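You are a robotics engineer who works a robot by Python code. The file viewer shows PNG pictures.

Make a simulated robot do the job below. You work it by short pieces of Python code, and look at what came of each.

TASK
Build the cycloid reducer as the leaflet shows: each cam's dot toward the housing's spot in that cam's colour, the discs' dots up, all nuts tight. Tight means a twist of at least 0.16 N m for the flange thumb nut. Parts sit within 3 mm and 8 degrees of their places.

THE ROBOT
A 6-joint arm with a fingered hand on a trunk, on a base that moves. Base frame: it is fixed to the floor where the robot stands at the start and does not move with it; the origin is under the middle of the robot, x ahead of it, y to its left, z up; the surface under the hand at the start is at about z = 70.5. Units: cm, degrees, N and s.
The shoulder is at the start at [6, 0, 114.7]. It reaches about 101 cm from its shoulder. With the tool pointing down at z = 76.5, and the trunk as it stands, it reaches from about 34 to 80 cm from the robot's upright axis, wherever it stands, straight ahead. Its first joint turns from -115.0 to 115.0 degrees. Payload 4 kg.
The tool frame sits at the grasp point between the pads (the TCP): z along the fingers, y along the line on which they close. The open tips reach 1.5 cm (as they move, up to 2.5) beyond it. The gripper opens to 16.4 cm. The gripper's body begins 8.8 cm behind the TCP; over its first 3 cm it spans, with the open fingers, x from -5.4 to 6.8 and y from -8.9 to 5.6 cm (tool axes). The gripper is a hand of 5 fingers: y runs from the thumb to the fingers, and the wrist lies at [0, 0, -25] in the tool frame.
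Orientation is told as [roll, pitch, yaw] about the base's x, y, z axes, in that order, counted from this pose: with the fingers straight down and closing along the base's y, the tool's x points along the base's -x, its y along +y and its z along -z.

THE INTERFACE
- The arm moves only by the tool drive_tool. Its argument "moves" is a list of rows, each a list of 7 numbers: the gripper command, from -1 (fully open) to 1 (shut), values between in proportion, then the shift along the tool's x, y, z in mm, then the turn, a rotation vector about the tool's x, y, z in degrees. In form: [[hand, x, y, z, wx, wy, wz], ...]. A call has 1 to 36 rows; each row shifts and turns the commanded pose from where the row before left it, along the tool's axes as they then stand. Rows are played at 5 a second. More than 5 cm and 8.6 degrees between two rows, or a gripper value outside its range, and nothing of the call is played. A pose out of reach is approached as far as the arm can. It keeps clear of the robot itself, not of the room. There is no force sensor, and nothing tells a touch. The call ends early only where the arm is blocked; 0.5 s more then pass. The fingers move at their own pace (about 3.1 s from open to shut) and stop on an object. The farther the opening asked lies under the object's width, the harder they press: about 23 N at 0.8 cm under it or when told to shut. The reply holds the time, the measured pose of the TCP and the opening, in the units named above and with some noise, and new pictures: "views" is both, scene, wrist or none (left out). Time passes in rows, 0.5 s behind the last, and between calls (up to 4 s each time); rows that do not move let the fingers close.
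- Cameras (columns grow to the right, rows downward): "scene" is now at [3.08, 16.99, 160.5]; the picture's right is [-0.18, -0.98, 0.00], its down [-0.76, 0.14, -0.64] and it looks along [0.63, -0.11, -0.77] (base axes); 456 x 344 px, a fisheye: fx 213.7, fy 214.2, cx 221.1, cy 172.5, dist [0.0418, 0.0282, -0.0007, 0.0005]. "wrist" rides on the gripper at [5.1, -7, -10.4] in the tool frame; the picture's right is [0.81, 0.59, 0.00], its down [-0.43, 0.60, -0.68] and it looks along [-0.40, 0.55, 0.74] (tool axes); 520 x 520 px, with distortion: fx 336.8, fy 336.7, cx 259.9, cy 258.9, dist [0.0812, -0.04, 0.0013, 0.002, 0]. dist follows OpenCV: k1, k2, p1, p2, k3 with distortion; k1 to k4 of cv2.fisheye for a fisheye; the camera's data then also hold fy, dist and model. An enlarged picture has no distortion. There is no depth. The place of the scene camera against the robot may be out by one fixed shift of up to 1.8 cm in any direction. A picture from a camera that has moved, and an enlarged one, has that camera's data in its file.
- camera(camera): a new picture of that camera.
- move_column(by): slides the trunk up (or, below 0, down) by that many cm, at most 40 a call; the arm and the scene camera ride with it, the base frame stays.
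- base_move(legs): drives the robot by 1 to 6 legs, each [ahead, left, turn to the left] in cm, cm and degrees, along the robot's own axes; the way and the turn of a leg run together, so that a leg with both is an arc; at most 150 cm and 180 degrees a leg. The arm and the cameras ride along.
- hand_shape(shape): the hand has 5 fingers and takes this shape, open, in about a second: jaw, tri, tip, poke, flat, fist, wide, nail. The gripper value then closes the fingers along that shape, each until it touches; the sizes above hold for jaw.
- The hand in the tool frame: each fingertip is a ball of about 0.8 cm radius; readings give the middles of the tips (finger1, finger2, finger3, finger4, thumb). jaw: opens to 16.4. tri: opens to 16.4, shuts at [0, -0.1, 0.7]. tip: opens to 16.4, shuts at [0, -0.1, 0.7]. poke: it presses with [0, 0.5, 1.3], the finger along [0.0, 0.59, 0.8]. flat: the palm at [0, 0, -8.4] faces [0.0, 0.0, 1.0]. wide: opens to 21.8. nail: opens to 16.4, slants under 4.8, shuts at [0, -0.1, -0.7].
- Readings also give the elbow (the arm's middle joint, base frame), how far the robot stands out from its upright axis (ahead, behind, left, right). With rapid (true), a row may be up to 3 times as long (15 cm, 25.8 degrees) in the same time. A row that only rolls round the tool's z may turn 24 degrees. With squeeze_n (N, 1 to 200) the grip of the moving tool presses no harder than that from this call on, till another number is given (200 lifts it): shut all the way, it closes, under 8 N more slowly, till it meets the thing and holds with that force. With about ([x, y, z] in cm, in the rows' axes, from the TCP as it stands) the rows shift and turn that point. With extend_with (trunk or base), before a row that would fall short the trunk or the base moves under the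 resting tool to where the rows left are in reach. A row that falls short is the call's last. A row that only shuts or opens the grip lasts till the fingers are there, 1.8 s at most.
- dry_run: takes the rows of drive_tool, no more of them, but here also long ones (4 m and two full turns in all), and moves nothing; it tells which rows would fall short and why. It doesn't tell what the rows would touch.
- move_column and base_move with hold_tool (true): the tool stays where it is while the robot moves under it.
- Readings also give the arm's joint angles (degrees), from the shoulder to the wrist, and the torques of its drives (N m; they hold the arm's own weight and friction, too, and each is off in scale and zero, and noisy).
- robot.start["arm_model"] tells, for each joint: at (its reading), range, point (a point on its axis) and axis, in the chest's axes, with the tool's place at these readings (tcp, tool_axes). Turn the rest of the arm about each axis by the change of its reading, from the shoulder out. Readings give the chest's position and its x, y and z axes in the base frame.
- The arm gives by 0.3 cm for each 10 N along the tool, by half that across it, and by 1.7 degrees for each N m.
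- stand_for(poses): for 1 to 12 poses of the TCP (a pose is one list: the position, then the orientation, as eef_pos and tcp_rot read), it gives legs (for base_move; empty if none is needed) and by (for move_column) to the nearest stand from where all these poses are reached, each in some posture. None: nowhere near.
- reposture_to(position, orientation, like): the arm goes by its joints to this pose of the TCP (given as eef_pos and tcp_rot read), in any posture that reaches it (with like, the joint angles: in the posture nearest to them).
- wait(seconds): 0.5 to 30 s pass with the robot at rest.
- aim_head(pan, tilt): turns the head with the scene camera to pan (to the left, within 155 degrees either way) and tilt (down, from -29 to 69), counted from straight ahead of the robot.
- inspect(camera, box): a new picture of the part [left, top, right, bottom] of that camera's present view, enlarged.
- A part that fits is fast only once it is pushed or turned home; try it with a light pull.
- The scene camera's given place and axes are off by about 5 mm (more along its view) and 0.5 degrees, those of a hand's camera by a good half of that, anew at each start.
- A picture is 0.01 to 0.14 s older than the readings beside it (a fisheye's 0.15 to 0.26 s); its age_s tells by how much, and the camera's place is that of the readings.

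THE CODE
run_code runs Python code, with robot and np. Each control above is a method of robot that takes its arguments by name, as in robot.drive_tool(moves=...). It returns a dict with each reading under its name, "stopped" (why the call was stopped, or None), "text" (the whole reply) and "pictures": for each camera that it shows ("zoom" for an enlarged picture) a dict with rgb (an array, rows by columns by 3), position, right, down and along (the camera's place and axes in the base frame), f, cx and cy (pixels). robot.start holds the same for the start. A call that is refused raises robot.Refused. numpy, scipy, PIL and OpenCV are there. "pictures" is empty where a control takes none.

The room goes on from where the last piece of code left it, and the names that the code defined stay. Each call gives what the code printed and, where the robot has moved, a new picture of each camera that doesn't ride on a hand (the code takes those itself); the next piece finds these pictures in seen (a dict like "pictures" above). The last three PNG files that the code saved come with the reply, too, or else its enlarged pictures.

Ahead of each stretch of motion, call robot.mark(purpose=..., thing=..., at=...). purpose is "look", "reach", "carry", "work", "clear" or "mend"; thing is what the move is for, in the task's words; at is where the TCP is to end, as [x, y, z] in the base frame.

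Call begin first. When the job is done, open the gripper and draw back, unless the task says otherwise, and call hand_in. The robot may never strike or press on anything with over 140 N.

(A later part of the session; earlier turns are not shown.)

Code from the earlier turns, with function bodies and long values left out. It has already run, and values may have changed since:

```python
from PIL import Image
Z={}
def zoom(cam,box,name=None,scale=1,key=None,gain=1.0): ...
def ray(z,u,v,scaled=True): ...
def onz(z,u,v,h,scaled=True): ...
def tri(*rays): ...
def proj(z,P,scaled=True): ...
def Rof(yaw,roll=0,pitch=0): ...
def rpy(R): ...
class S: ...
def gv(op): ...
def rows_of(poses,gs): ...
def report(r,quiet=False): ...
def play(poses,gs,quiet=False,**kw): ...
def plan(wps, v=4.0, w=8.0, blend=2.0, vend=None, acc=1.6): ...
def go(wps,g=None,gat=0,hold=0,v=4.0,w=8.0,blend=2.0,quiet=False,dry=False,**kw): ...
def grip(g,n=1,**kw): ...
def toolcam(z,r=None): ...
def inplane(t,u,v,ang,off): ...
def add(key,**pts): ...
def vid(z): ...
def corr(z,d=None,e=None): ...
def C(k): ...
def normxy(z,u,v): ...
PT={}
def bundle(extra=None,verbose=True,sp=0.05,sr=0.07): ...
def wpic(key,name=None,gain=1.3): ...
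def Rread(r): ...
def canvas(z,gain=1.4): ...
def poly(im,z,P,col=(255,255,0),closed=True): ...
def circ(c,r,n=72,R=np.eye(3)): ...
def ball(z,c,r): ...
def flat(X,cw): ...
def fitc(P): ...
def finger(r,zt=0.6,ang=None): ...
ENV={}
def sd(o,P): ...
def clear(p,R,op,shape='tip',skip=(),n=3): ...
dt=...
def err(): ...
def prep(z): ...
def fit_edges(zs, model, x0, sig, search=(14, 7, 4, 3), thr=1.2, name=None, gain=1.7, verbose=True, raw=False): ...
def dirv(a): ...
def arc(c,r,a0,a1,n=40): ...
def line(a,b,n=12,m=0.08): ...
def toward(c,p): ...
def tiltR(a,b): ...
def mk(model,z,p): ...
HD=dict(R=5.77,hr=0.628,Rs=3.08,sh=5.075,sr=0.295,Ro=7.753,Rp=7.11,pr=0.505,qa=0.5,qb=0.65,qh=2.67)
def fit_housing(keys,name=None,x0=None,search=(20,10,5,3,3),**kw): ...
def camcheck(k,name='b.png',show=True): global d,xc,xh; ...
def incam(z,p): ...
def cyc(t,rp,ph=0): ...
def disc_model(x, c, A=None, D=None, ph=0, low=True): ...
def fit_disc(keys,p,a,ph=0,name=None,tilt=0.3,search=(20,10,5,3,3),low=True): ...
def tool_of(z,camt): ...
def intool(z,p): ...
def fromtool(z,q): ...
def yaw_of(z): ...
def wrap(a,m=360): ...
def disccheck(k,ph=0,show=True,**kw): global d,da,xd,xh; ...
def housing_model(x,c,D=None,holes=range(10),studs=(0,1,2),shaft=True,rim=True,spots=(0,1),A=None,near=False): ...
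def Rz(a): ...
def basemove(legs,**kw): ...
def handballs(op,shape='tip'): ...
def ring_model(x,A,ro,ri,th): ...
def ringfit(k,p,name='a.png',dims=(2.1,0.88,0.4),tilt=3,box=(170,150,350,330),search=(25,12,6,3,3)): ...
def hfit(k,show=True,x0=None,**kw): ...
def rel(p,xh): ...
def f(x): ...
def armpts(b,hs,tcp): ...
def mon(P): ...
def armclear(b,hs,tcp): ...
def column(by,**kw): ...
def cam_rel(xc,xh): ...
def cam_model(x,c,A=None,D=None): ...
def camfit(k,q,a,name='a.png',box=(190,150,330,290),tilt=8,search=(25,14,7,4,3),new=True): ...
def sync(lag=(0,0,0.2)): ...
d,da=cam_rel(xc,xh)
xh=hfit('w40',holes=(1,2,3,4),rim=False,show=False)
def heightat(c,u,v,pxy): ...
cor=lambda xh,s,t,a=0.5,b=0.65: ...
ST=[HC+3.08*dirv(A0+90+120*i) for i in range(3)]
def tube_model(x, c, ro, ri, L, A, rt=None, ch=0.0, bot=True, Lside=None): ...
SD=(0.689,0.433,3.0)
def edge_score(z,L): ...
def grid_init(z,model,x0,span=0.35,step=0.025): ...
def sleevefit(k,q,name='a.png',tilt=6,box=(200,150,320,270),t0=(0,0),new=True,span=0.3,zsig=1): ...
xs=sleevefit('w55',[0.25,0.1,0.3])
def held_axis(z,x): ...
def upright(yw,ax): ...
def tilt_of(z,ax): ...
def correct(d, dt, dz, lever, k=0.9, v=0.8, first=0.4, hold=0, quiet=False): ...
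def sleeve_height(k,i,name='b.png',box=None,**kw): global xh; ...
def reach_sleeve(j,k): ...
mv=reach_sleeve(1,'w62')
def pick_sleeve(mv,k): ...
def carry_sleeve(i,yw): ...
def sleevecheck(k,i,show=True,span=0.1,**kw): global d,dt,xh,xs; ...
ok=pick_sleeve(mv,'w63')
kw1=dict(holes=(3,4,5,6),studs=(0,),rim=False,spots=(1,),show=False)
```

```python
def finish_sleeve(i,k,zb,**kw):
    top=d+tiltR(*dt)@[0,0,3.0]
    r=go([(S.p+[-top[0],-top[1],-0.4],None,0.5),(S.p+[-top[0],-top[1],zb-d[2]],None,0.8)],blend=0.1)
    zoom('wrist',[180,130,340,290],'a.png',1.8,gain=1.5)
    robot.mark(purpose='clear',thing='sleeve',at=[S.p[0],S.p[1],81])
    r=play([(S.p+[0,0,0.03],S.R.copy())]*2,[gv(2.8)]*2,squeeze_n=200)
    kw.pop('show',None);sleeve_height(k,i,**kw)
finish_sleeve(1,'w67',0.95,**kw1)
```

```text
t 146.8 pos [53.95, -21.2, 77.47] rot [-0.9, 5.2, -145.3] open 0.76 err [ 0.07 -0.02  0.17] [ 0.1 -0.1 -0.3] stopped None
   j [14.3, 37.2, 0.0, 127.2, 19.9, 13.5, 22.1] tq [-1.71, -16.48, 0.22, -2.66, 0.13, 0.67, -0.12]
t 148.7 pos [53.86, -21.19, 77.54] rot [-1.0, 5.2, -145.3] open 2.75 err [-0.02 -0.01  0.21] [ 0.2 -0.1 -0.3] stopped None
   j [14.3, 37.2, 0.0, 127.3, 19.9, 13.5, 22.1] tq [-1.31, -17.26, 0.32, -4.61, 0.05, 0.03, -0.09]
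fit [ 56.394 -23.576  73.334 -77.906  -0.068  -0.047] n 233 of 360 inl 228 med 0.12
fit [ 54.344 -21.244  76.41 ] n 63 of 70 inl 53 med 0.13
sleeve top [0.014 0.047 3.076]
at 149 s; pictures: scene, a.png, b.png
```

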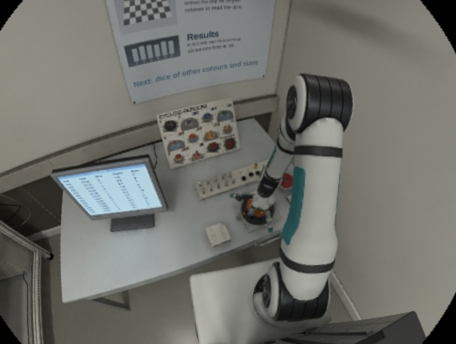

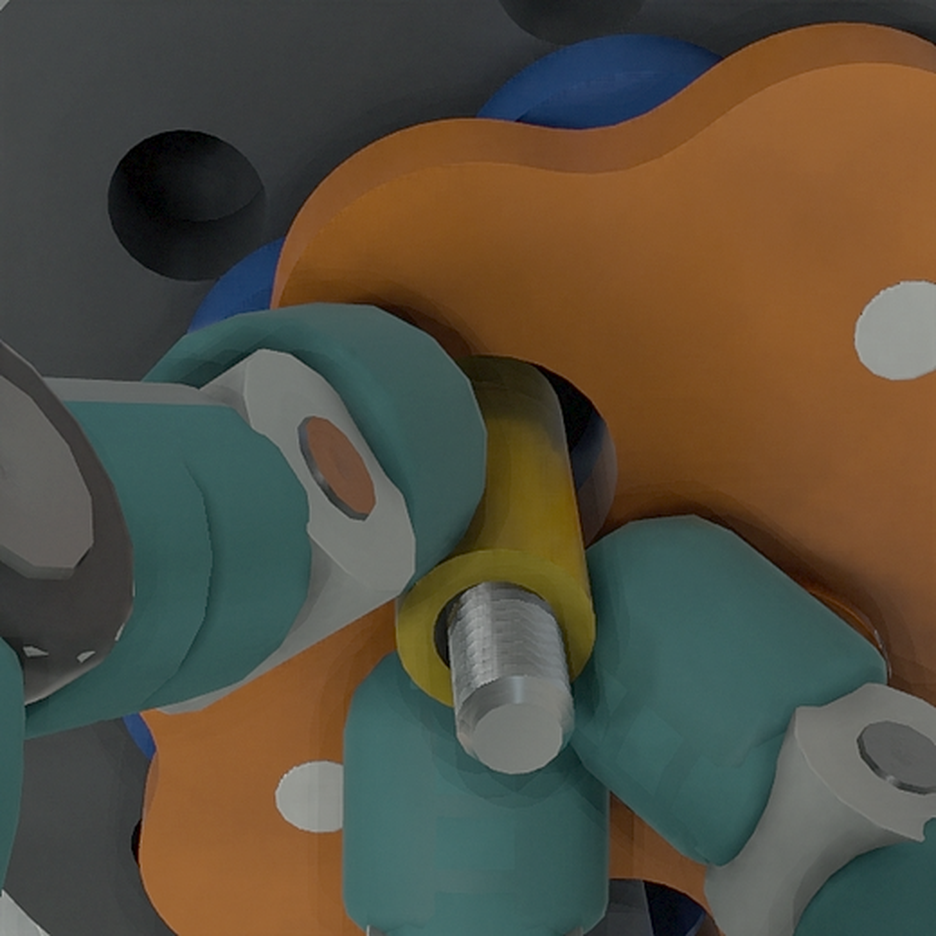

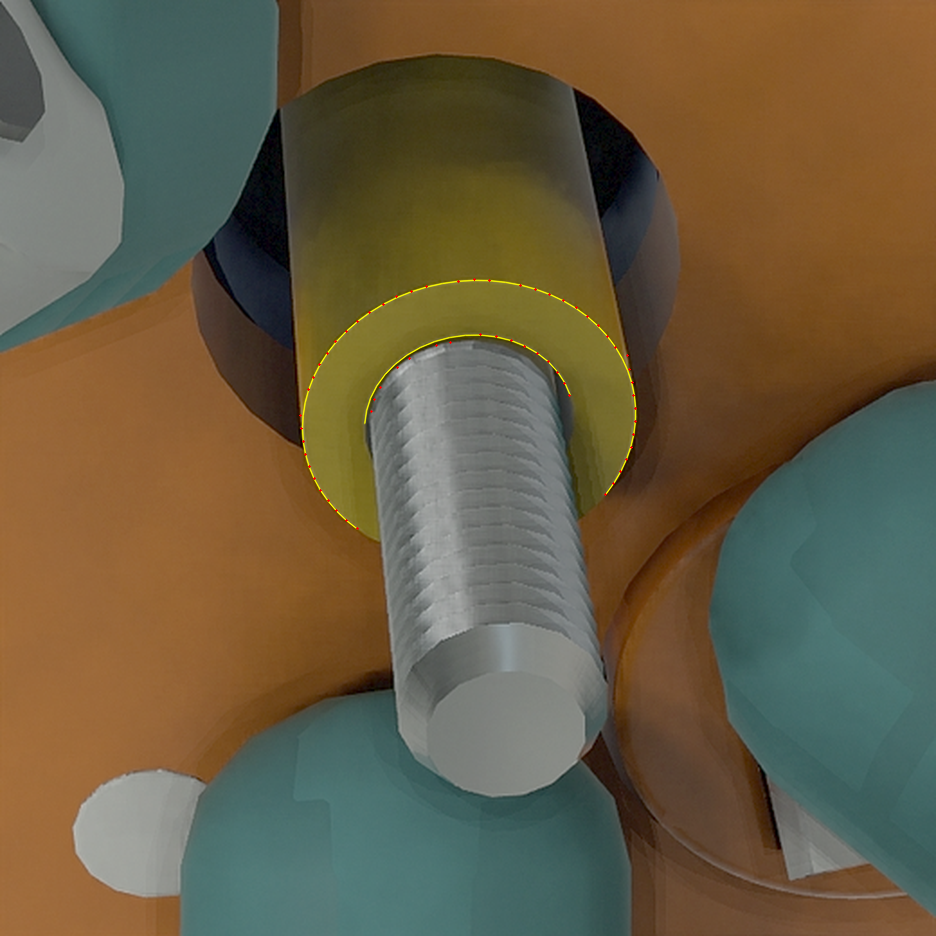

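```python
import inspect as _ins
mv=reach_sleeve(2,'w68');print(mv)
```

```text
t 151.7 pos [80.86, -29.66, 77.08] rot [0.1, 0.1, -168.2] open 2.75 err [ 0.07 -0.51  0.03] [-0.1 -0.1 -0.2] stopped None
   j [14.1, 67.8, 0.0, 60.6, 0.0, 51.4, 64.7] tq [-1.55, -27.01, 0.19, -9.55, 0.07, -0.05, -0.11]
fit [ 81.168 -29.441  74.802  -0.188  -0.026] n 142 of 180 inl 140 med 0.13
in tool [ 0.244 -0.188  2.136] axis [0.001 0.006 1.   ]
[ 0.036  0.282 -1.786]
at 152 s; pictures: scene, a.png
```

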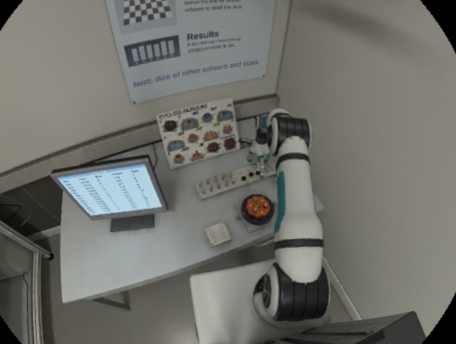

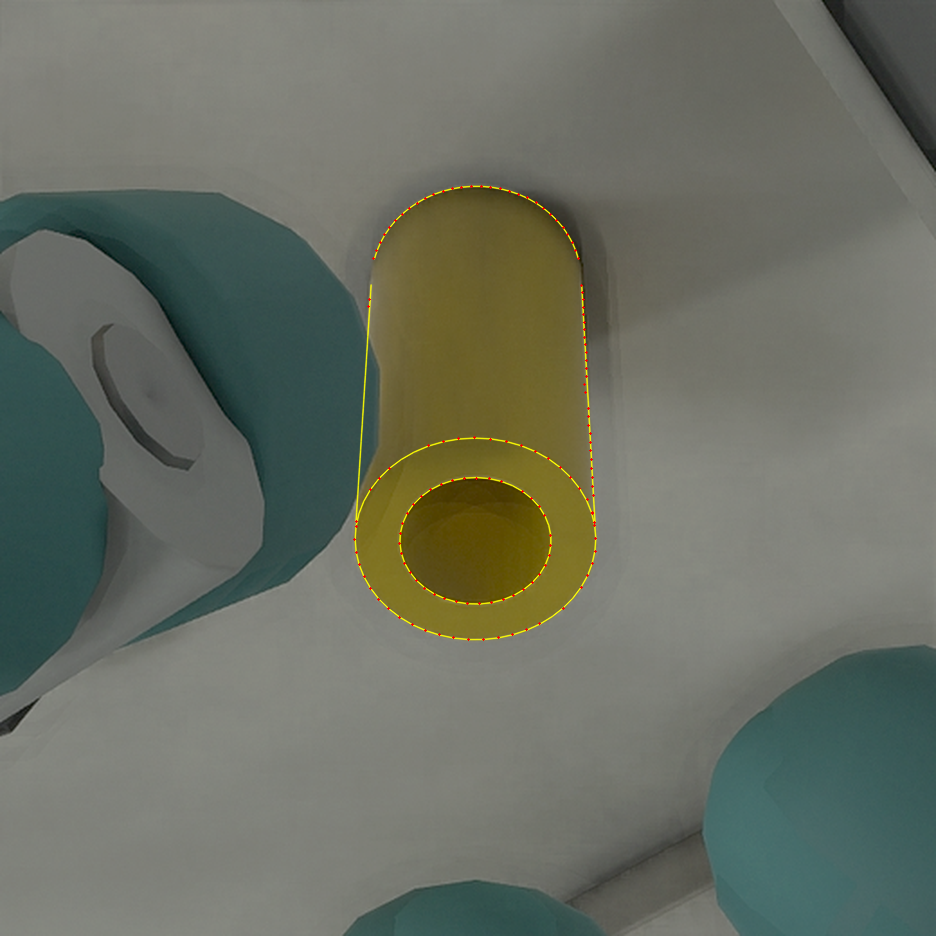

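```python
ok=pick_sleeve(mv,'w69');print(ok,S.held,S.ax)
```

```text
t 154.8 pos [80.97, -29.2, 75.52] rot [0.1, 0.1, -168.2] open 0.96 err [ 0.15 -0.29  0.26] [-0.1 -0.1 -0.2] stopped None
   j [13.7, 69.6, 0.0, 59.8, 0.0, 50.3, 65.1] tq [-1.77, -27.71, 0.22, -9.28, 0.17, 0.04, -0.09]
[[9.32, -3.02, 0.31], [0.8, 0.98, 0.71], [-0.71, 0.89, 0.7], [-9.45, -3.05, 0.21], [0.03, -1.33, 0.71]]
fit [ 81.131 -29.06   75.027  -5.192   0.449] n 109 of 180 inl 101 med 0.13
in tool [ 0.173 -0.038  0.334] axis [-0.025  0.088  0.996]
True [ 0.173 -0.038  0.334] [-0.025  0.088  0.996]
at 155 s; pictures: scene, c.png
```

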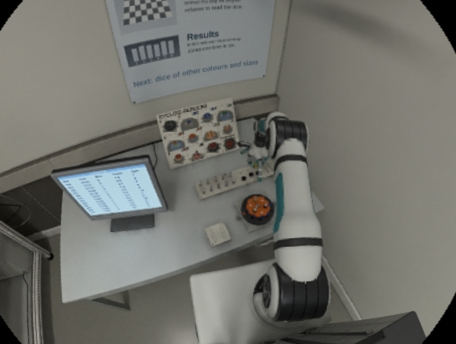

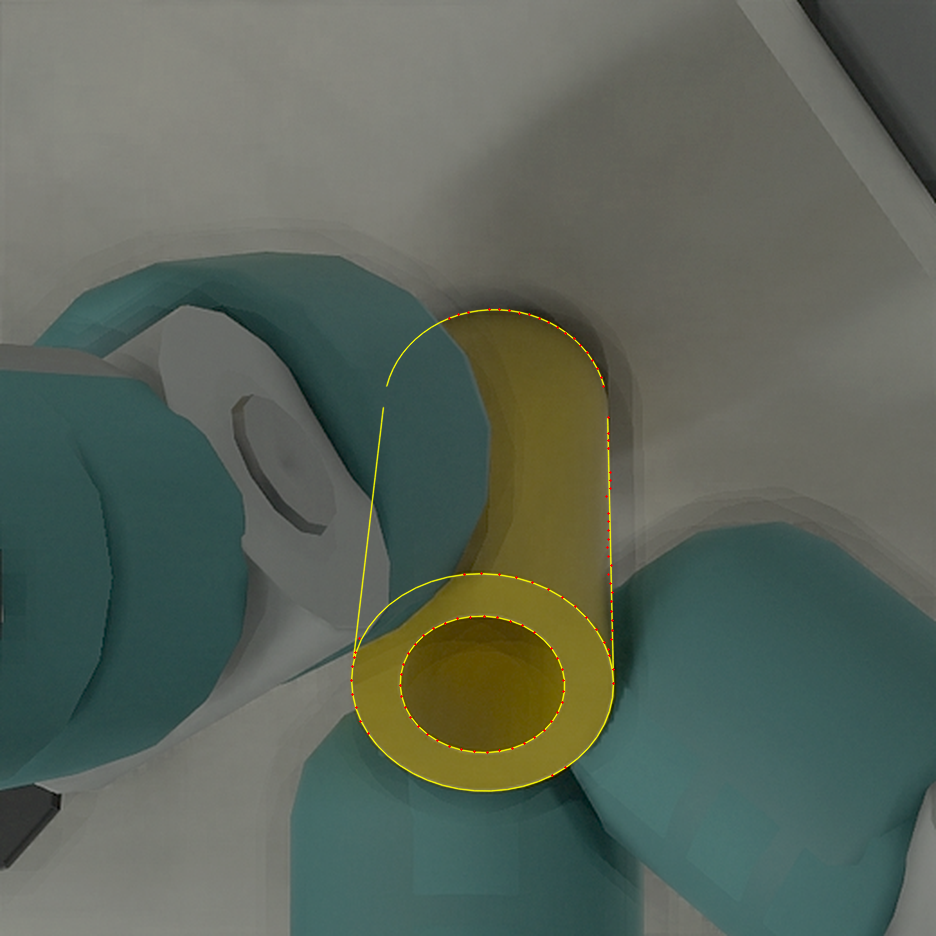

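```python
def carry_sleeve2(i,yw):
    robot.mark(purpose='carry',thing='sleeve',at=[ST[i][0],ST[i][1],77.3])
    Rn=upright(yw,S.ax);tg=ST[i]+[0,0,5.075+0.9]-Rn@(S.held+3.0*S.ax);e0=np.array([0.15,-0.15,0.2])
    r=go([(S.p+[0,0,1.2],None,0.6),(S.p+[0,0,4.0],None,2),(np.r_[S.p[:2]+[-3,0],82.8],None,3),(tg-e0+[0,0,1.0],Rn,4),(tg-e0,None,1)],blend=1.0,hold=0)
print(ST)
carry_sleeve2(2,-155)
sleevecheck('w70',2,span=0.25,holes=(3,4,5,6),studs=(0,),rim=False,spots=(1,))
```

```text
[array([ 59.413, -22.88 ,  73.35 ]), array([ 54.339, -21.231,  73.35 ]), array([ 55.448, -26.449,  73.35 ])]
t 158.1 pos [55.36, -26.51, 82.53] rot [-5.3, 1.5, -155.6] open 0.97 err [ 0.2  -0.07  0.08] [ 0.3  0.1 -0.5] stopped None
   j [20.7, 33.2, 0.0, 120.4, 9.8, 29.4, 36.6] tq [-0.81, -17.45, 0.31, -6.62, 0.02, 0.07, -0.1]
fit [ 56.4   -23.65   73.305 -77.986   0.082   0.536] n 120 of 360 inl 107 med 0.18
fit [ 55.54  -26.492  82.266   1.613   0.538] n 107 of 180 inl 104 med 0.11
in tool [ 0.192 -0.012  0.331] axis [-0.018  0.064  0.998]
sleeve bottom off stud [0.008 0.18  5.958] tilt [1.53 0.  ]
at 158 s; pictures: scene, a.png, b.png
```

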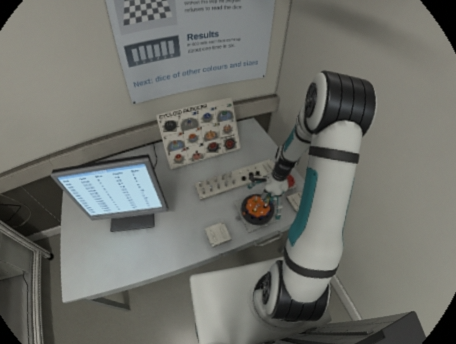

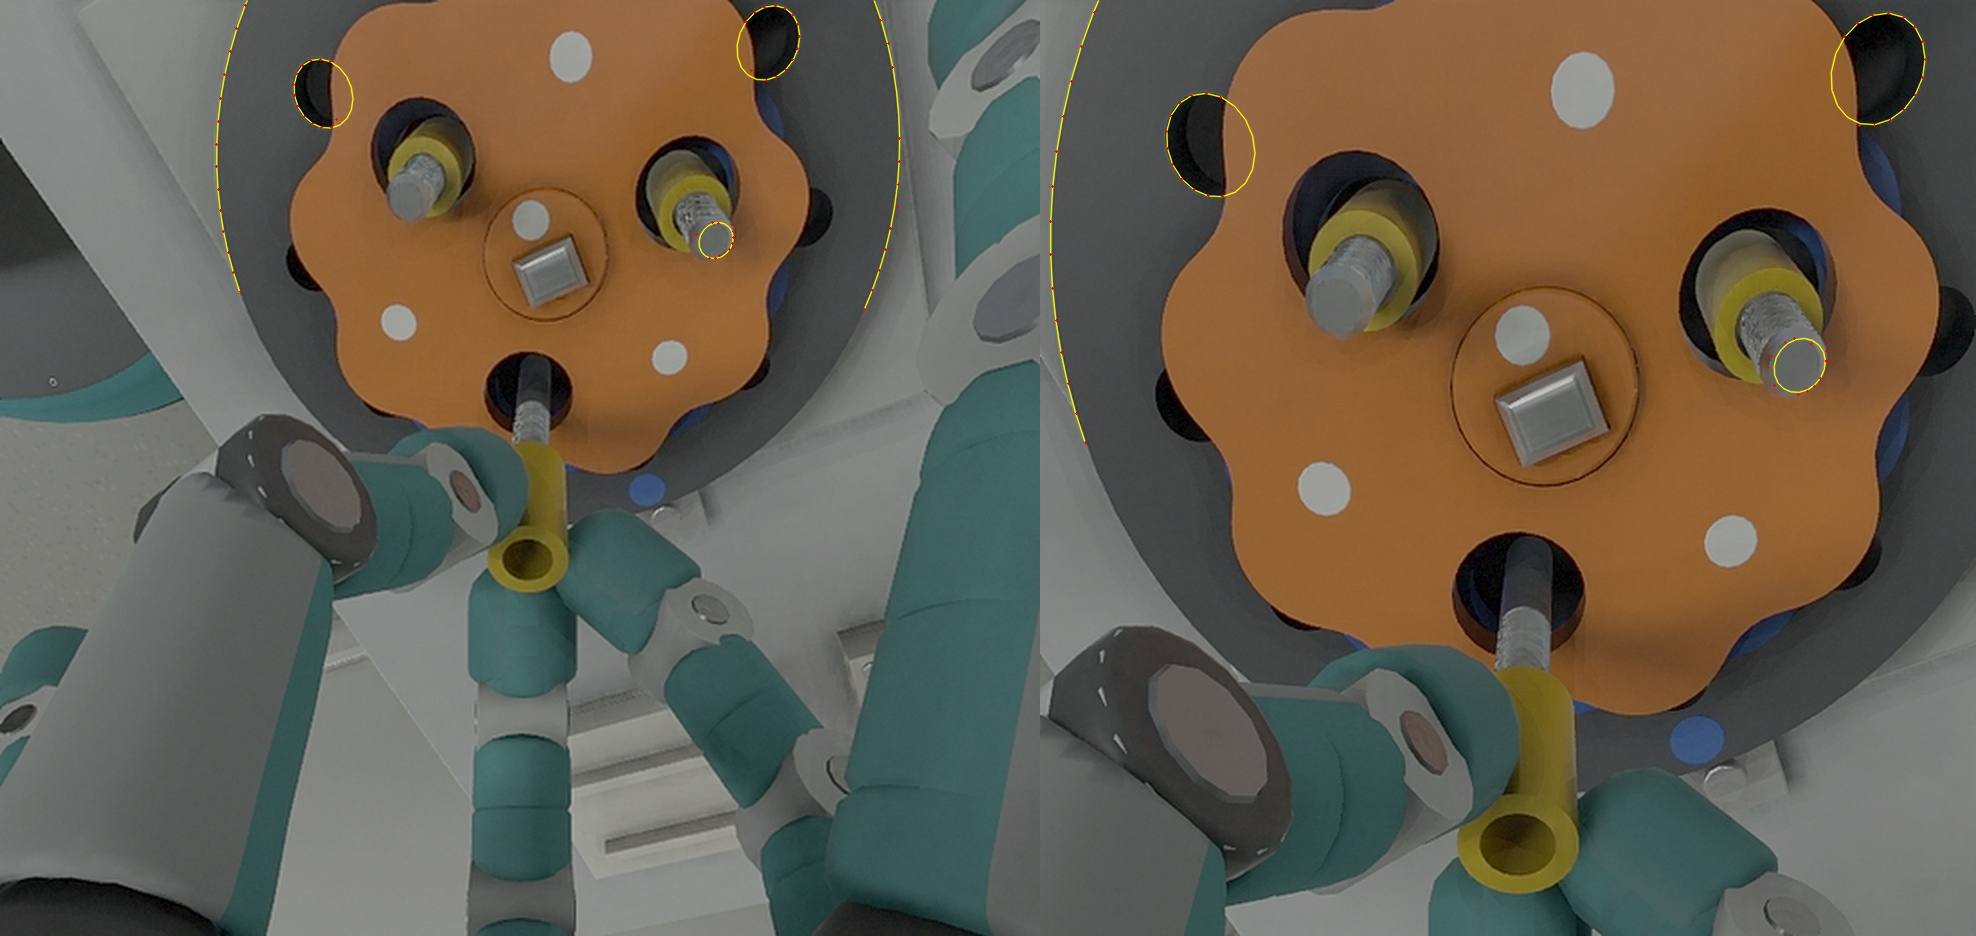

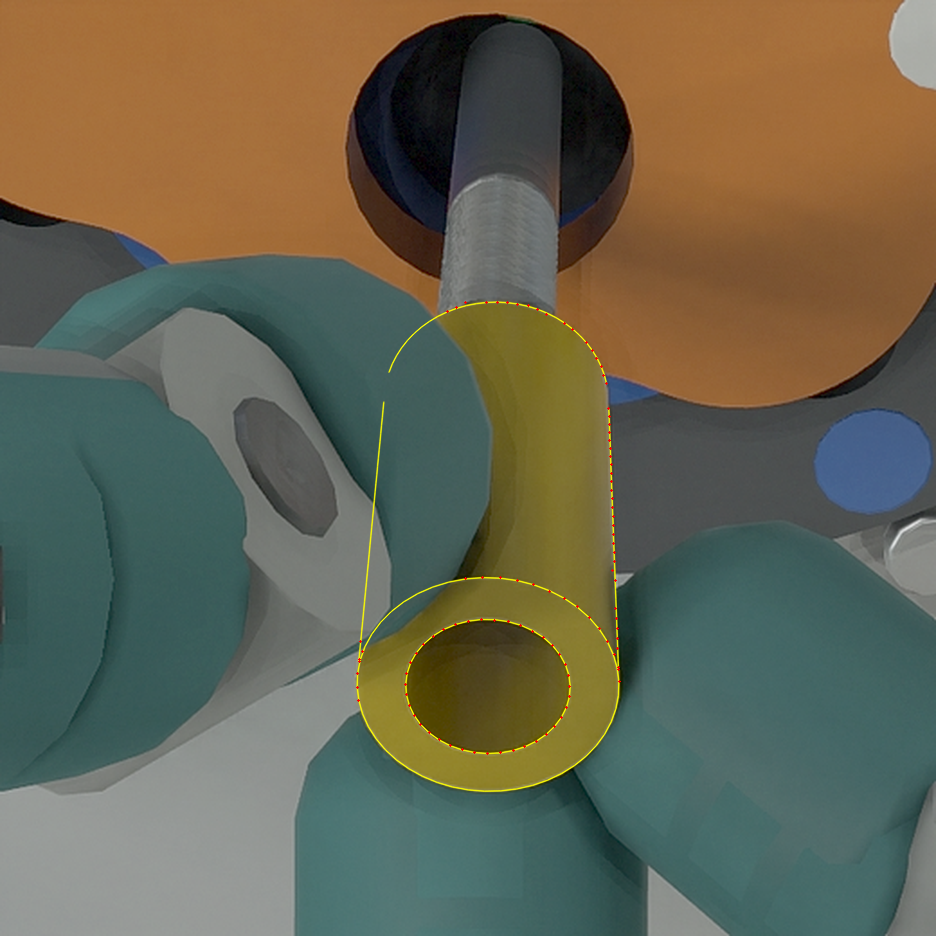

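```python
sleevecheck('w70',2,span=0.1,holes=(3,6),studs=(0,1),rim=False,spots=(0,))
```

```text
fit [ 56.377 -23.647  73.312 -78.008  -0.057  -0.051] n 182 of 320 inl 172 med 0.13
fit [ 55.541 -26.491  82.268   1.599   0.548] n 104 of 180 inl 99 med 0.1
in tool [ 0.193 -0.013  0.329] axis [-0.018  0.064  0.998]
sleeve bottom off stud [0.093 0.163 5.955] tilt [1.66 0.6 ]
at 158 s; pictures: a.png, b.png
```

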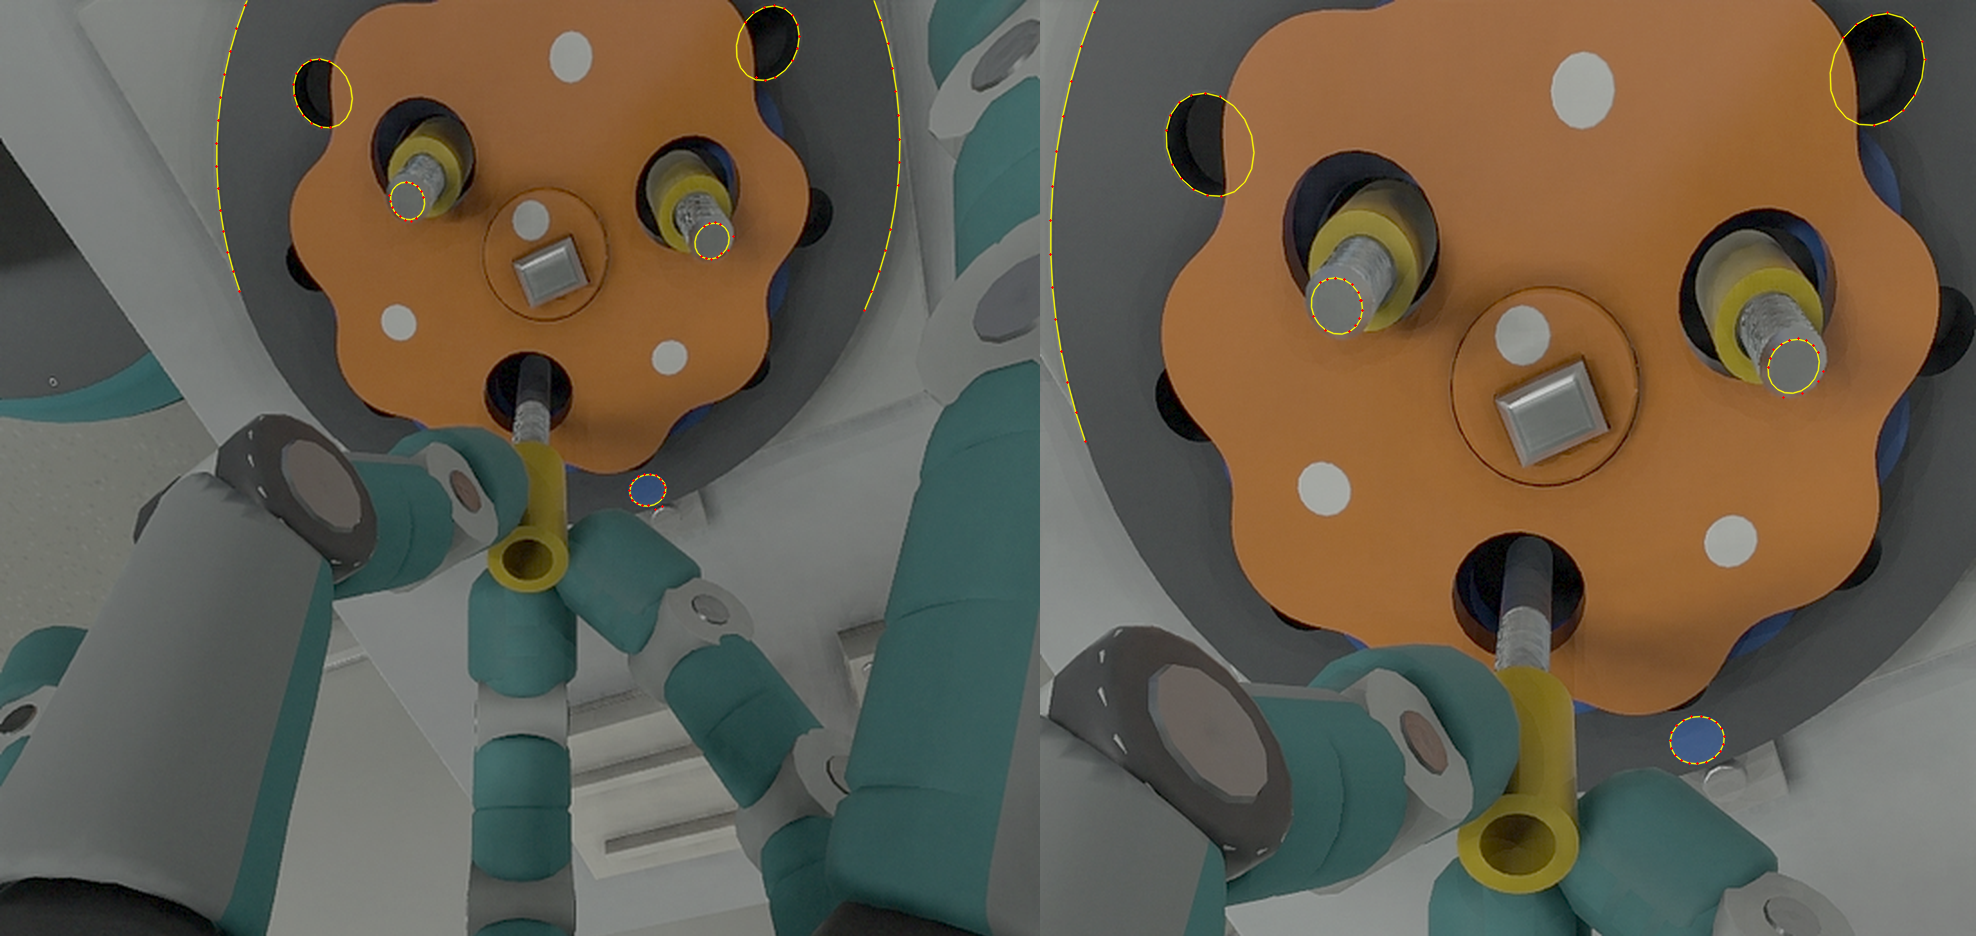

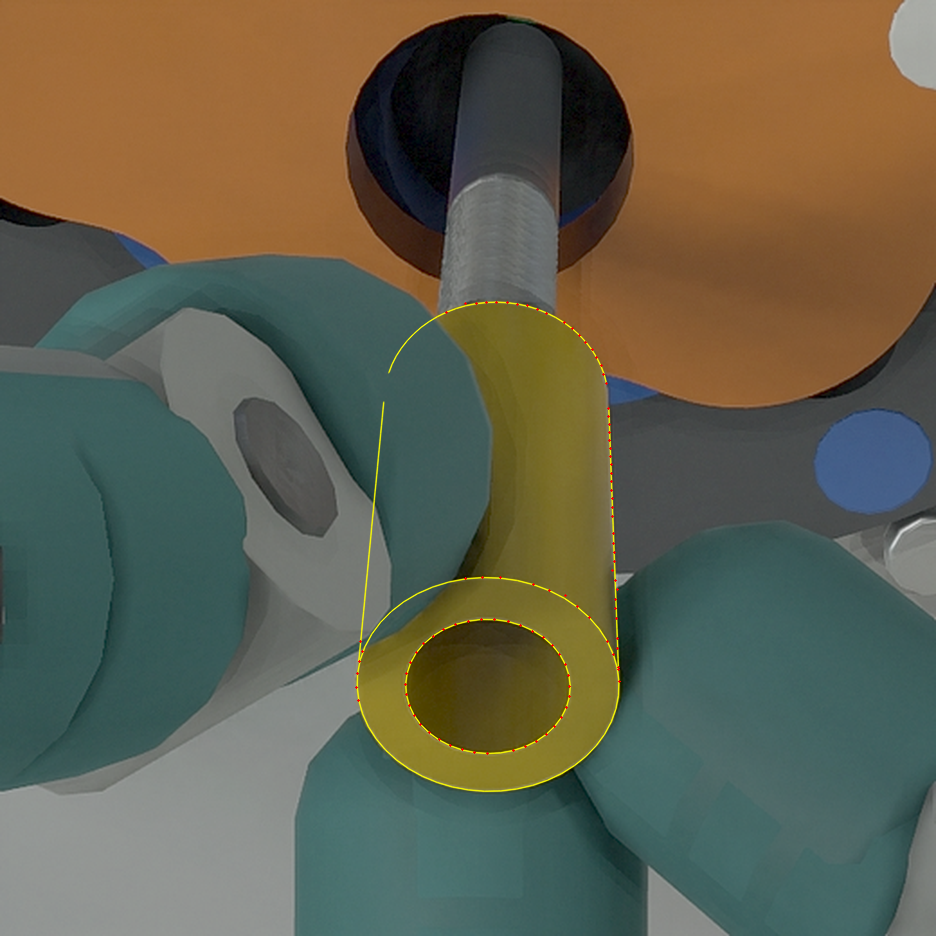

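```python
KW=dict(holes=(3,6),studs=(0,1),rim=False,spots=(0,))
correct(d,dt,5.35-d[2],S.held+3*S.ax,v=0.4,hold=1)
sleevecheck('w71',2,span=0.1,**KW)
```

```text
t 159.1 pos [55.09, -26.63, 81.98] rot [-3.4, 1.4, -155.5] open 0.97 err [ 0.05 -0.14  0.13] [ 0.2 -0.1 -0.5] stopped None
   j [20.2, 33.2, 0.0, 121.5, 7.7, 26.9, 38.9] tq [-1.37, -17.48, 0.35, -6.06, 0.06, 0.19, -0.08]
fit [ 56.454 -23.482  73.332 -77.942  -0.065   0.015] n 159 of 320 inl 146 med 0.14
fit [ 55.428 -26.479  81.749  -0.036  -0.067] n 107 of 180 inl 106 med 0.12
in tool [ 0.191 -0.011  0.332] axis [-0.018  0.063  0.998]
sleeve bottom off stud [-0.074 -0.075  5.413] tilt [ 0.03 -0.08]
at 159 s; pictures: scene, a.png, b.png
```

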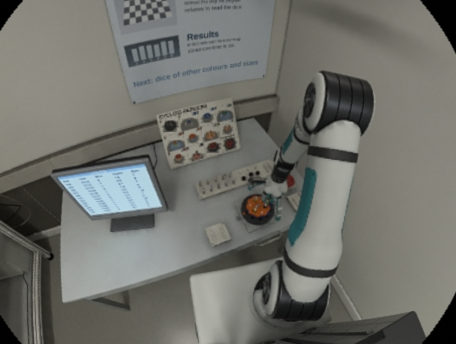

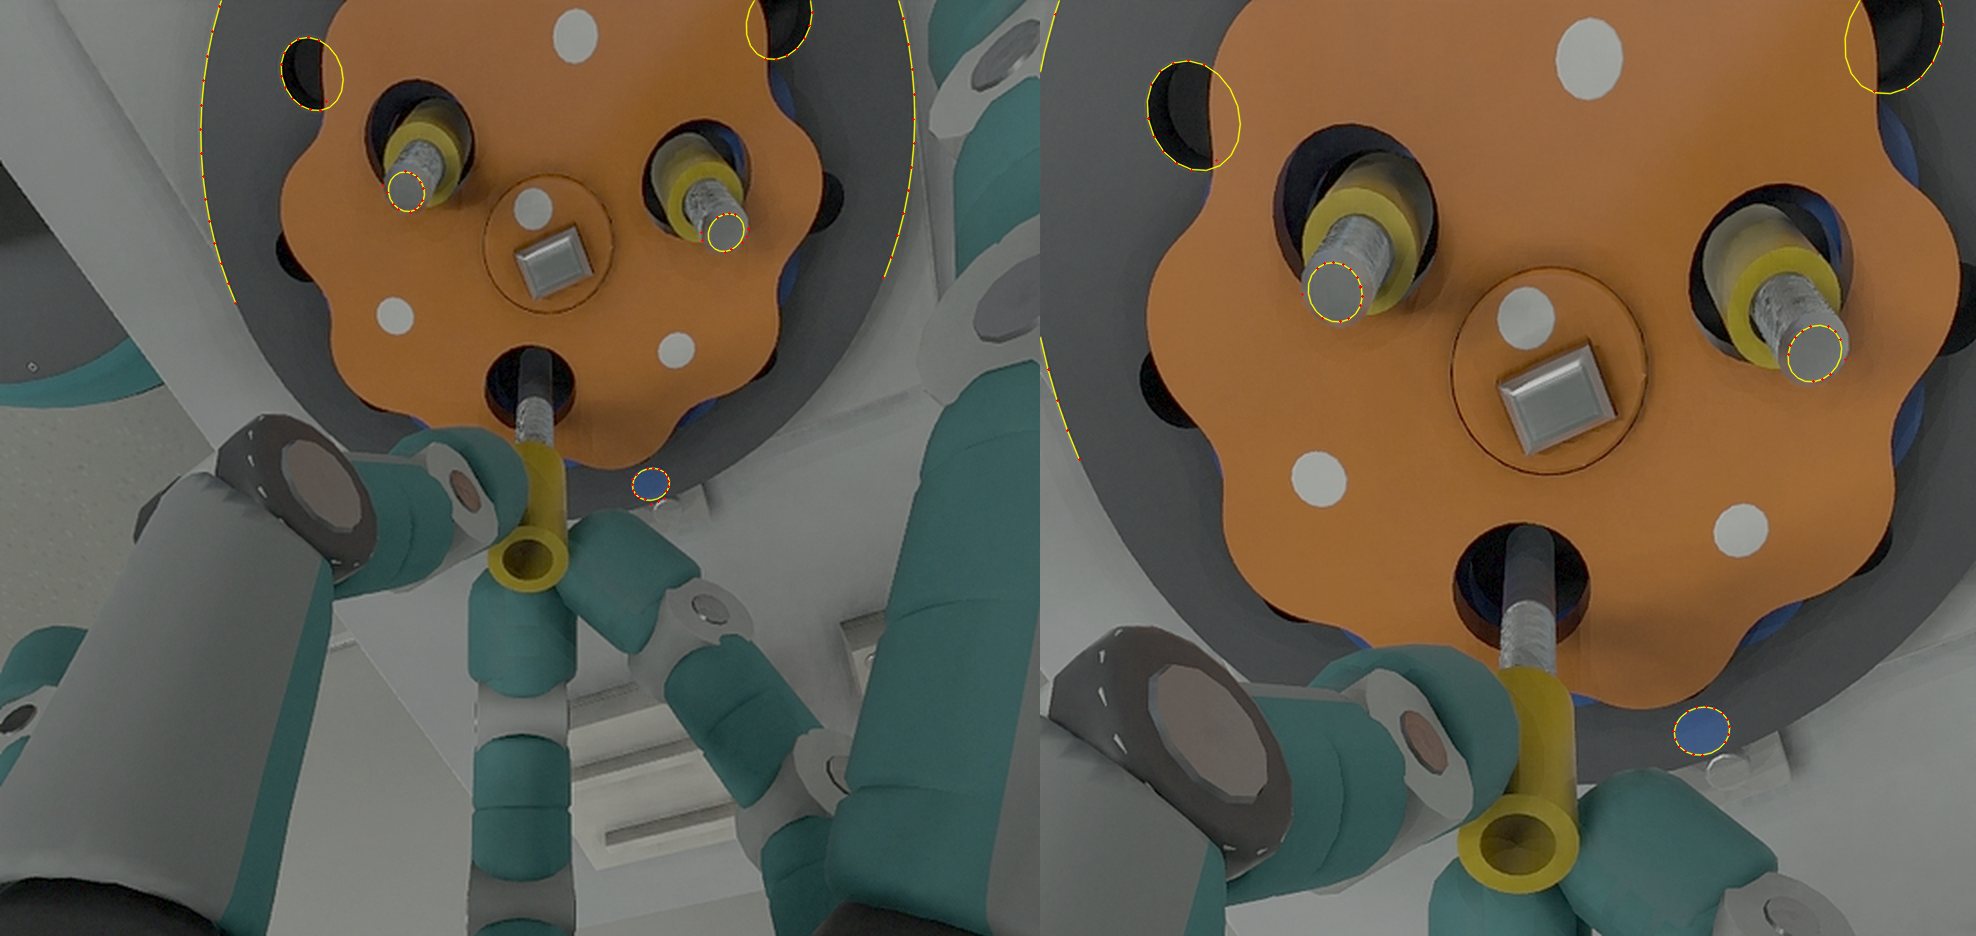

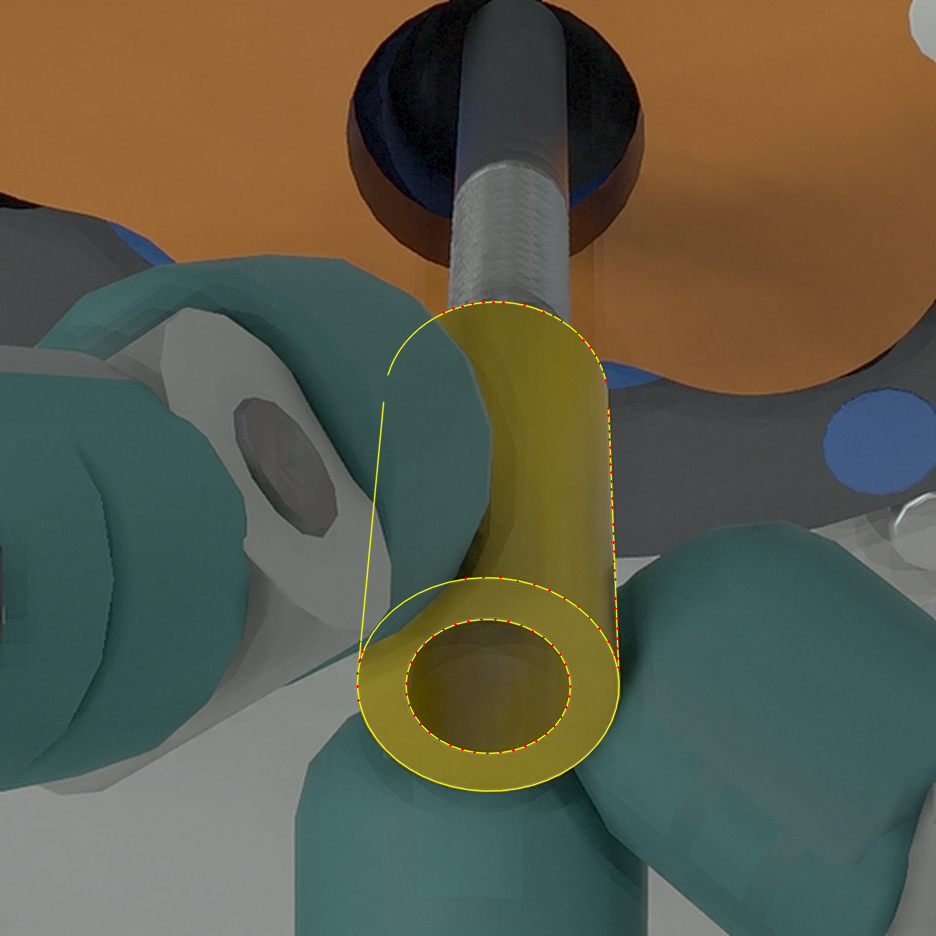

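```python
correct(d,dt*0,4.55-d[2],S.held+3*S.ax,k=0.8,v=0.4,first=0.25,hold=0)
sleevecheck('w72',2,span=0.1,show=False,**KW)
```

```text
t 160.1 pos [55.18, -26.62, 81.15] rot [-3.4, 1.3, -155.5] open 1.02 err [ 0.08 -0.19  0.17] [ 0.1  0.  -0.5] stopped None
   j [20.1, 34.6, 0.0, 121.1, 7.9, 25.8, 38.7] tq [-1.53, -17.92, 0.34, -5.46, 0.11, 0.09, -0.08]
fit [ 56.417 -23.522  73.359 -78.009  -0.081   0.036] n 147 of 320 inl 134 med 0.14
fit [ 55.479 -26.558  80.846   3.292   0.266] n 106 of 180 inl 105 med 0.13
in tool [0.184 0.095 0.321] axis [0.001 0.008 1.   ]
sleeve bottom off stud [-0.002  0.059  4.488] tilt [3.37 0.23]
at 160 s; pictures: scene, b.png
```

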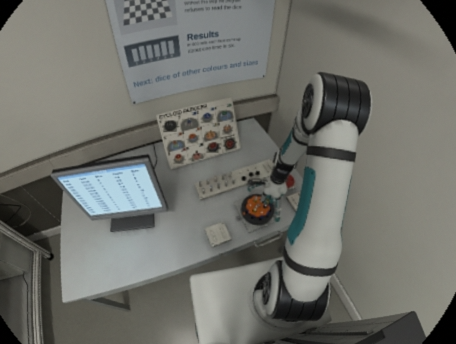

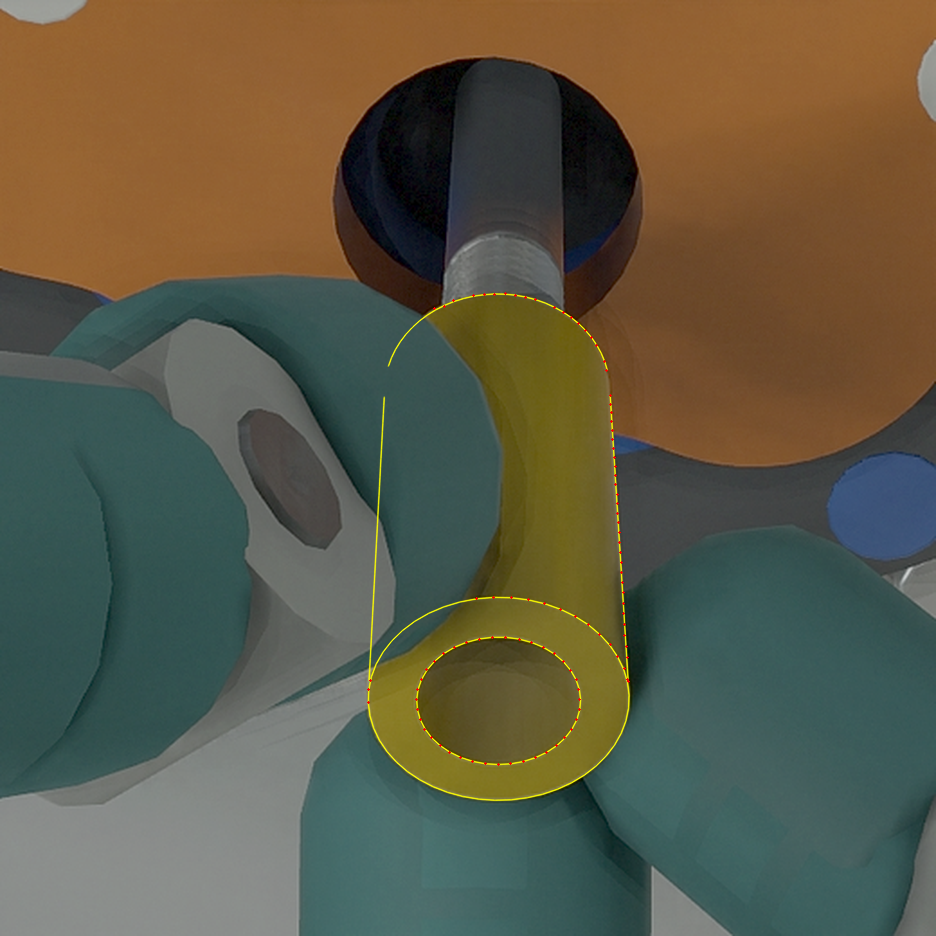

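```python
finish_sleeve(2,'w73',0.8,**KW)
```

```text
t 161.6 pos [55.17, -26.59, 77.45] rot [-3.4, 1.4, -155.5] open 0.97 err [ 0.08 -0.28  0.15] [ 0.2 -0.1 -0.5] stopped None
   j [20.2, 40.2, 0.0, 119.7, 9.3, 21.7, 37.0] tq [-1.87, -17.41, 0.34, -4.59, 0.21, 0.19, -0.13]
t 163.6 pos [55.13, -26.54, 77.44] rot [-3.5, 1.4, -155.4] open 2.71 err [ 0.04 -0.23  0.11] [ 0.3 -0.  -0.4] stopped None
   j [20.2, 40.2, 0.0, 119.7, 9.4, 21.6, 37.0] tq [-1.26, -18.46, 0.2, -5.24, 0.05, 0.13, -0.07]
fit [ 56.421 -23.517  73.39  -77.879  -0.175   0.079] n 118 of 320 inl 108 med 0.14
fit [ 55.514 -26.396  76.466] n 64 of 70 inl 59 med 0.1
sleeve top [0.039 0.053 3.076]
at 164 s; pictures: scene, a.png, b.png
```

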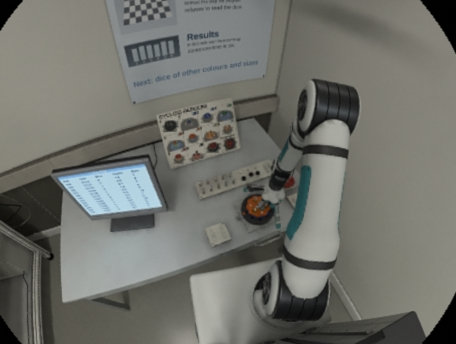

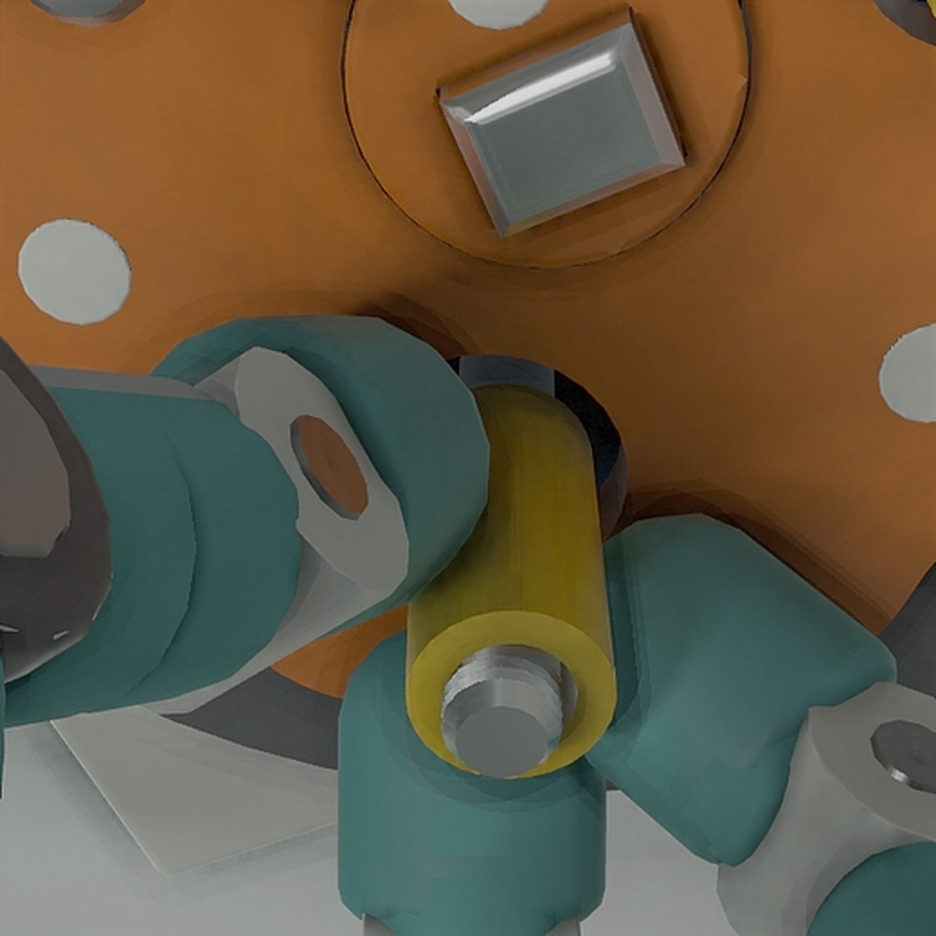

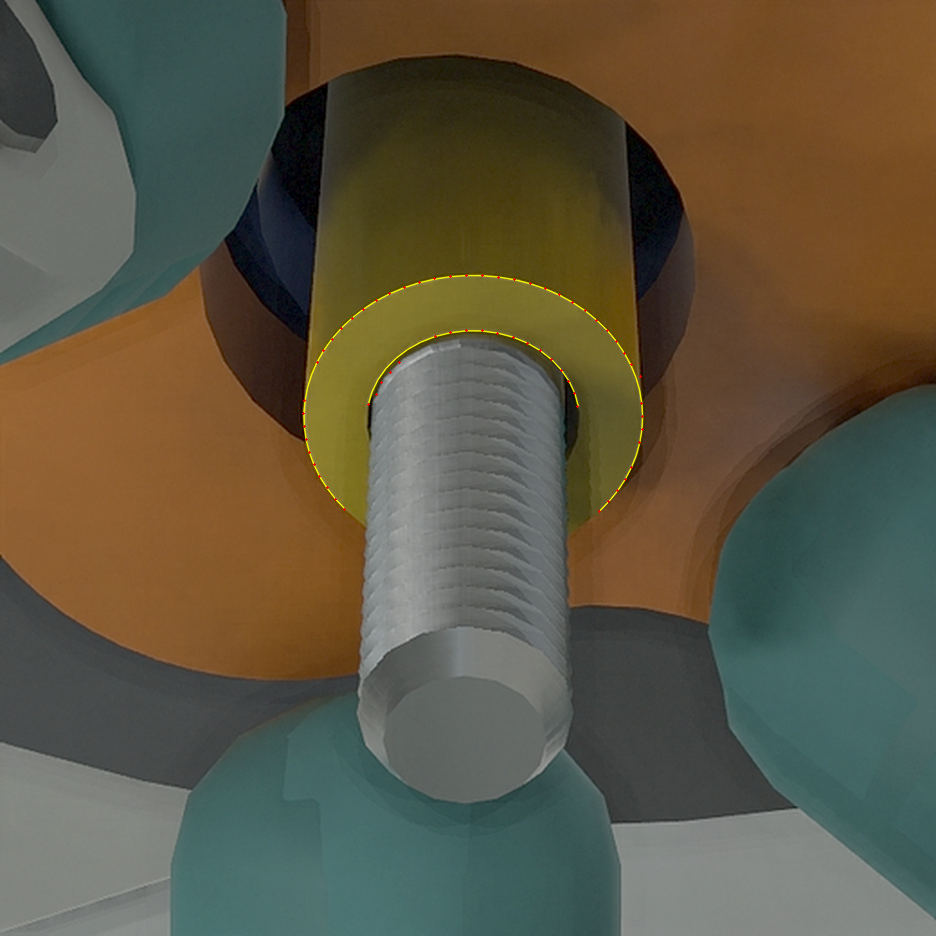

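```python
print({k:v for k,v in ENV.items() if k in('housing','discs','st12','P11','S0','N0','tray','plate','red','ocam','shaft')})
print(PT,HD,SD)
Image.fromarray(canvas(Z['w52_p'],1.5)).save('a.png')
print([k for k in Z if not k.startswith('w')])
```

```text
{'housing': ('cyl', array([ 56.4 , -23.52,  73.35]), 7.75, 73.35), 'plate': ('box', array([ 56.365, -23.4  ,  73.341]), (8.5, 8.5), 71.0), 'st12': ('cyl', array([ 59.413, -22.88 ,  73.35 ]), 0.4, 78.43), 'tray': ('box', array([ 76.366, -18.771,  75.202]), (4.85, 22.6), 72.0), 'P11': ('cyl', array([70.027, -0.13 , 75.252]), 0.6, 75.3), 'S0': ('cyl', array([ 79.144, -20.618,  75.   ]), 0.68, 75.1), 'N0': ('cyl', array([ 74.713, -21.323,  73.1  ]), 1.3, 73.35), 'red': ('cyl', array([ 69.483, -43.018,  73.2  ]), 4.5, 73.2), 'discs': ('cyl', array([ 56.4 , -23.52,  73.35]), 5.65, 75.55), 'ocam': ('cyl', array([ 56.338, -23.227,  73.35 ]), 1.3, 75.75), 'shaft': ('cyl', array([ 56.4 , -23.52,  73.35]), 0.8, 76.15)}
{'D1': array([45.181, -5.461, 73.577]), 'D2': array([51.274, -4.702, 73.592]), 'D3': array([47.577,  0.202, 73.586]), 'H3': array([ 61.364, -20.512,  73.346]), 'H4': array([ 58.712, -18.143,  73.341]), 'H5': array([ 55.179, -17.766,  73.341]), 'H6': array([ 52.088, -19.548,  73.34 ]), 'H7': array([ 50.633, -22.809,  73.335]), 'H8': array([ 51.382, -26.302,  73.335]), 'H9': array([ 54.036, -28.679,  73.339]), 'P11': array([70.027, -0.13 , 75.252]), 'P12': array([70.841, -4.027, 75.254]), 'P13': array([71.69 , -7.885, 75.252]), 'P14': array([ 72.525, -11.798,  75.251]), 'P15': array([ 73.343, -15.663,  75.25 ]), 'P21': array([74.285,  0.746, 75.247]), 'P22': array([75.135, -3.107, 75.25 ]), 'P23': array([75.939, -6.989, 75.251]), 'P24': array([ 76.789, -10.872,  75.25 ]), 'P25': array([ 77.563, -14.761,  75.253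]), 'bdot': array([67.68 , -8.769, 71.438]), 'bq1': array([66.925, -9.165, 71.361]), 'bq2': array([65.969, -8.747, 71.319]), 'bq3': array([66.477, -7.501, 71.325]), 'bq4': array([67.464, -7.873, 71.28 ]), 'bspot': array([ 57.866, -30.352,  73.341]), 'ospot': array([ 54.903, -16.455,  73.342]), 'pc': array([ 62.783, -13.414,  70.964]), 'st12': array([ 59.329, -22.742,  78.387]), 'st132': array([ 54.33 , -21.127,  78.394]), 'st252': array([ 55.415, -26.33 ,  78.399]), 'tab': array([ 54.368, -13.955,  71.035]), 'trayscrew': array([67.641,  1.197, 71.931]), 'H2': array([ 62.099, -24.001,  73.344]), 'sh_mp': array([ 55.643, -23.058,  76.016]), 'sh_pm': array([ 57.104, -23.749,  76.019]), 'sh_pp': array([ 56.9  , -22.774,  76.013]), 'shb_mp': array([ 55.661, -23.039,  73.367])} {'R': 5.77, 'hr': 0.628, 'Rs': 3.08, 'sh': 5.075, 'sr': 0.295, 'Ro': 7.753, 'Rp': 7.11, 'pr': 0.505, 'qa': 0.5, 'qb': 0.65, 'qh': 2.67} (0.689, 0.433, 3.0)
['s0_h', 's0_r', 's0_m', 's0', 's0_bd', 's0_tray', 's1_f', 's2_f', 's3_f', 's20', 's20_r', 's20_b', 's20f', 's21', 's21_m', 's21_g', 's29_b', 's51']
at 164 s; pictures: a.png
```

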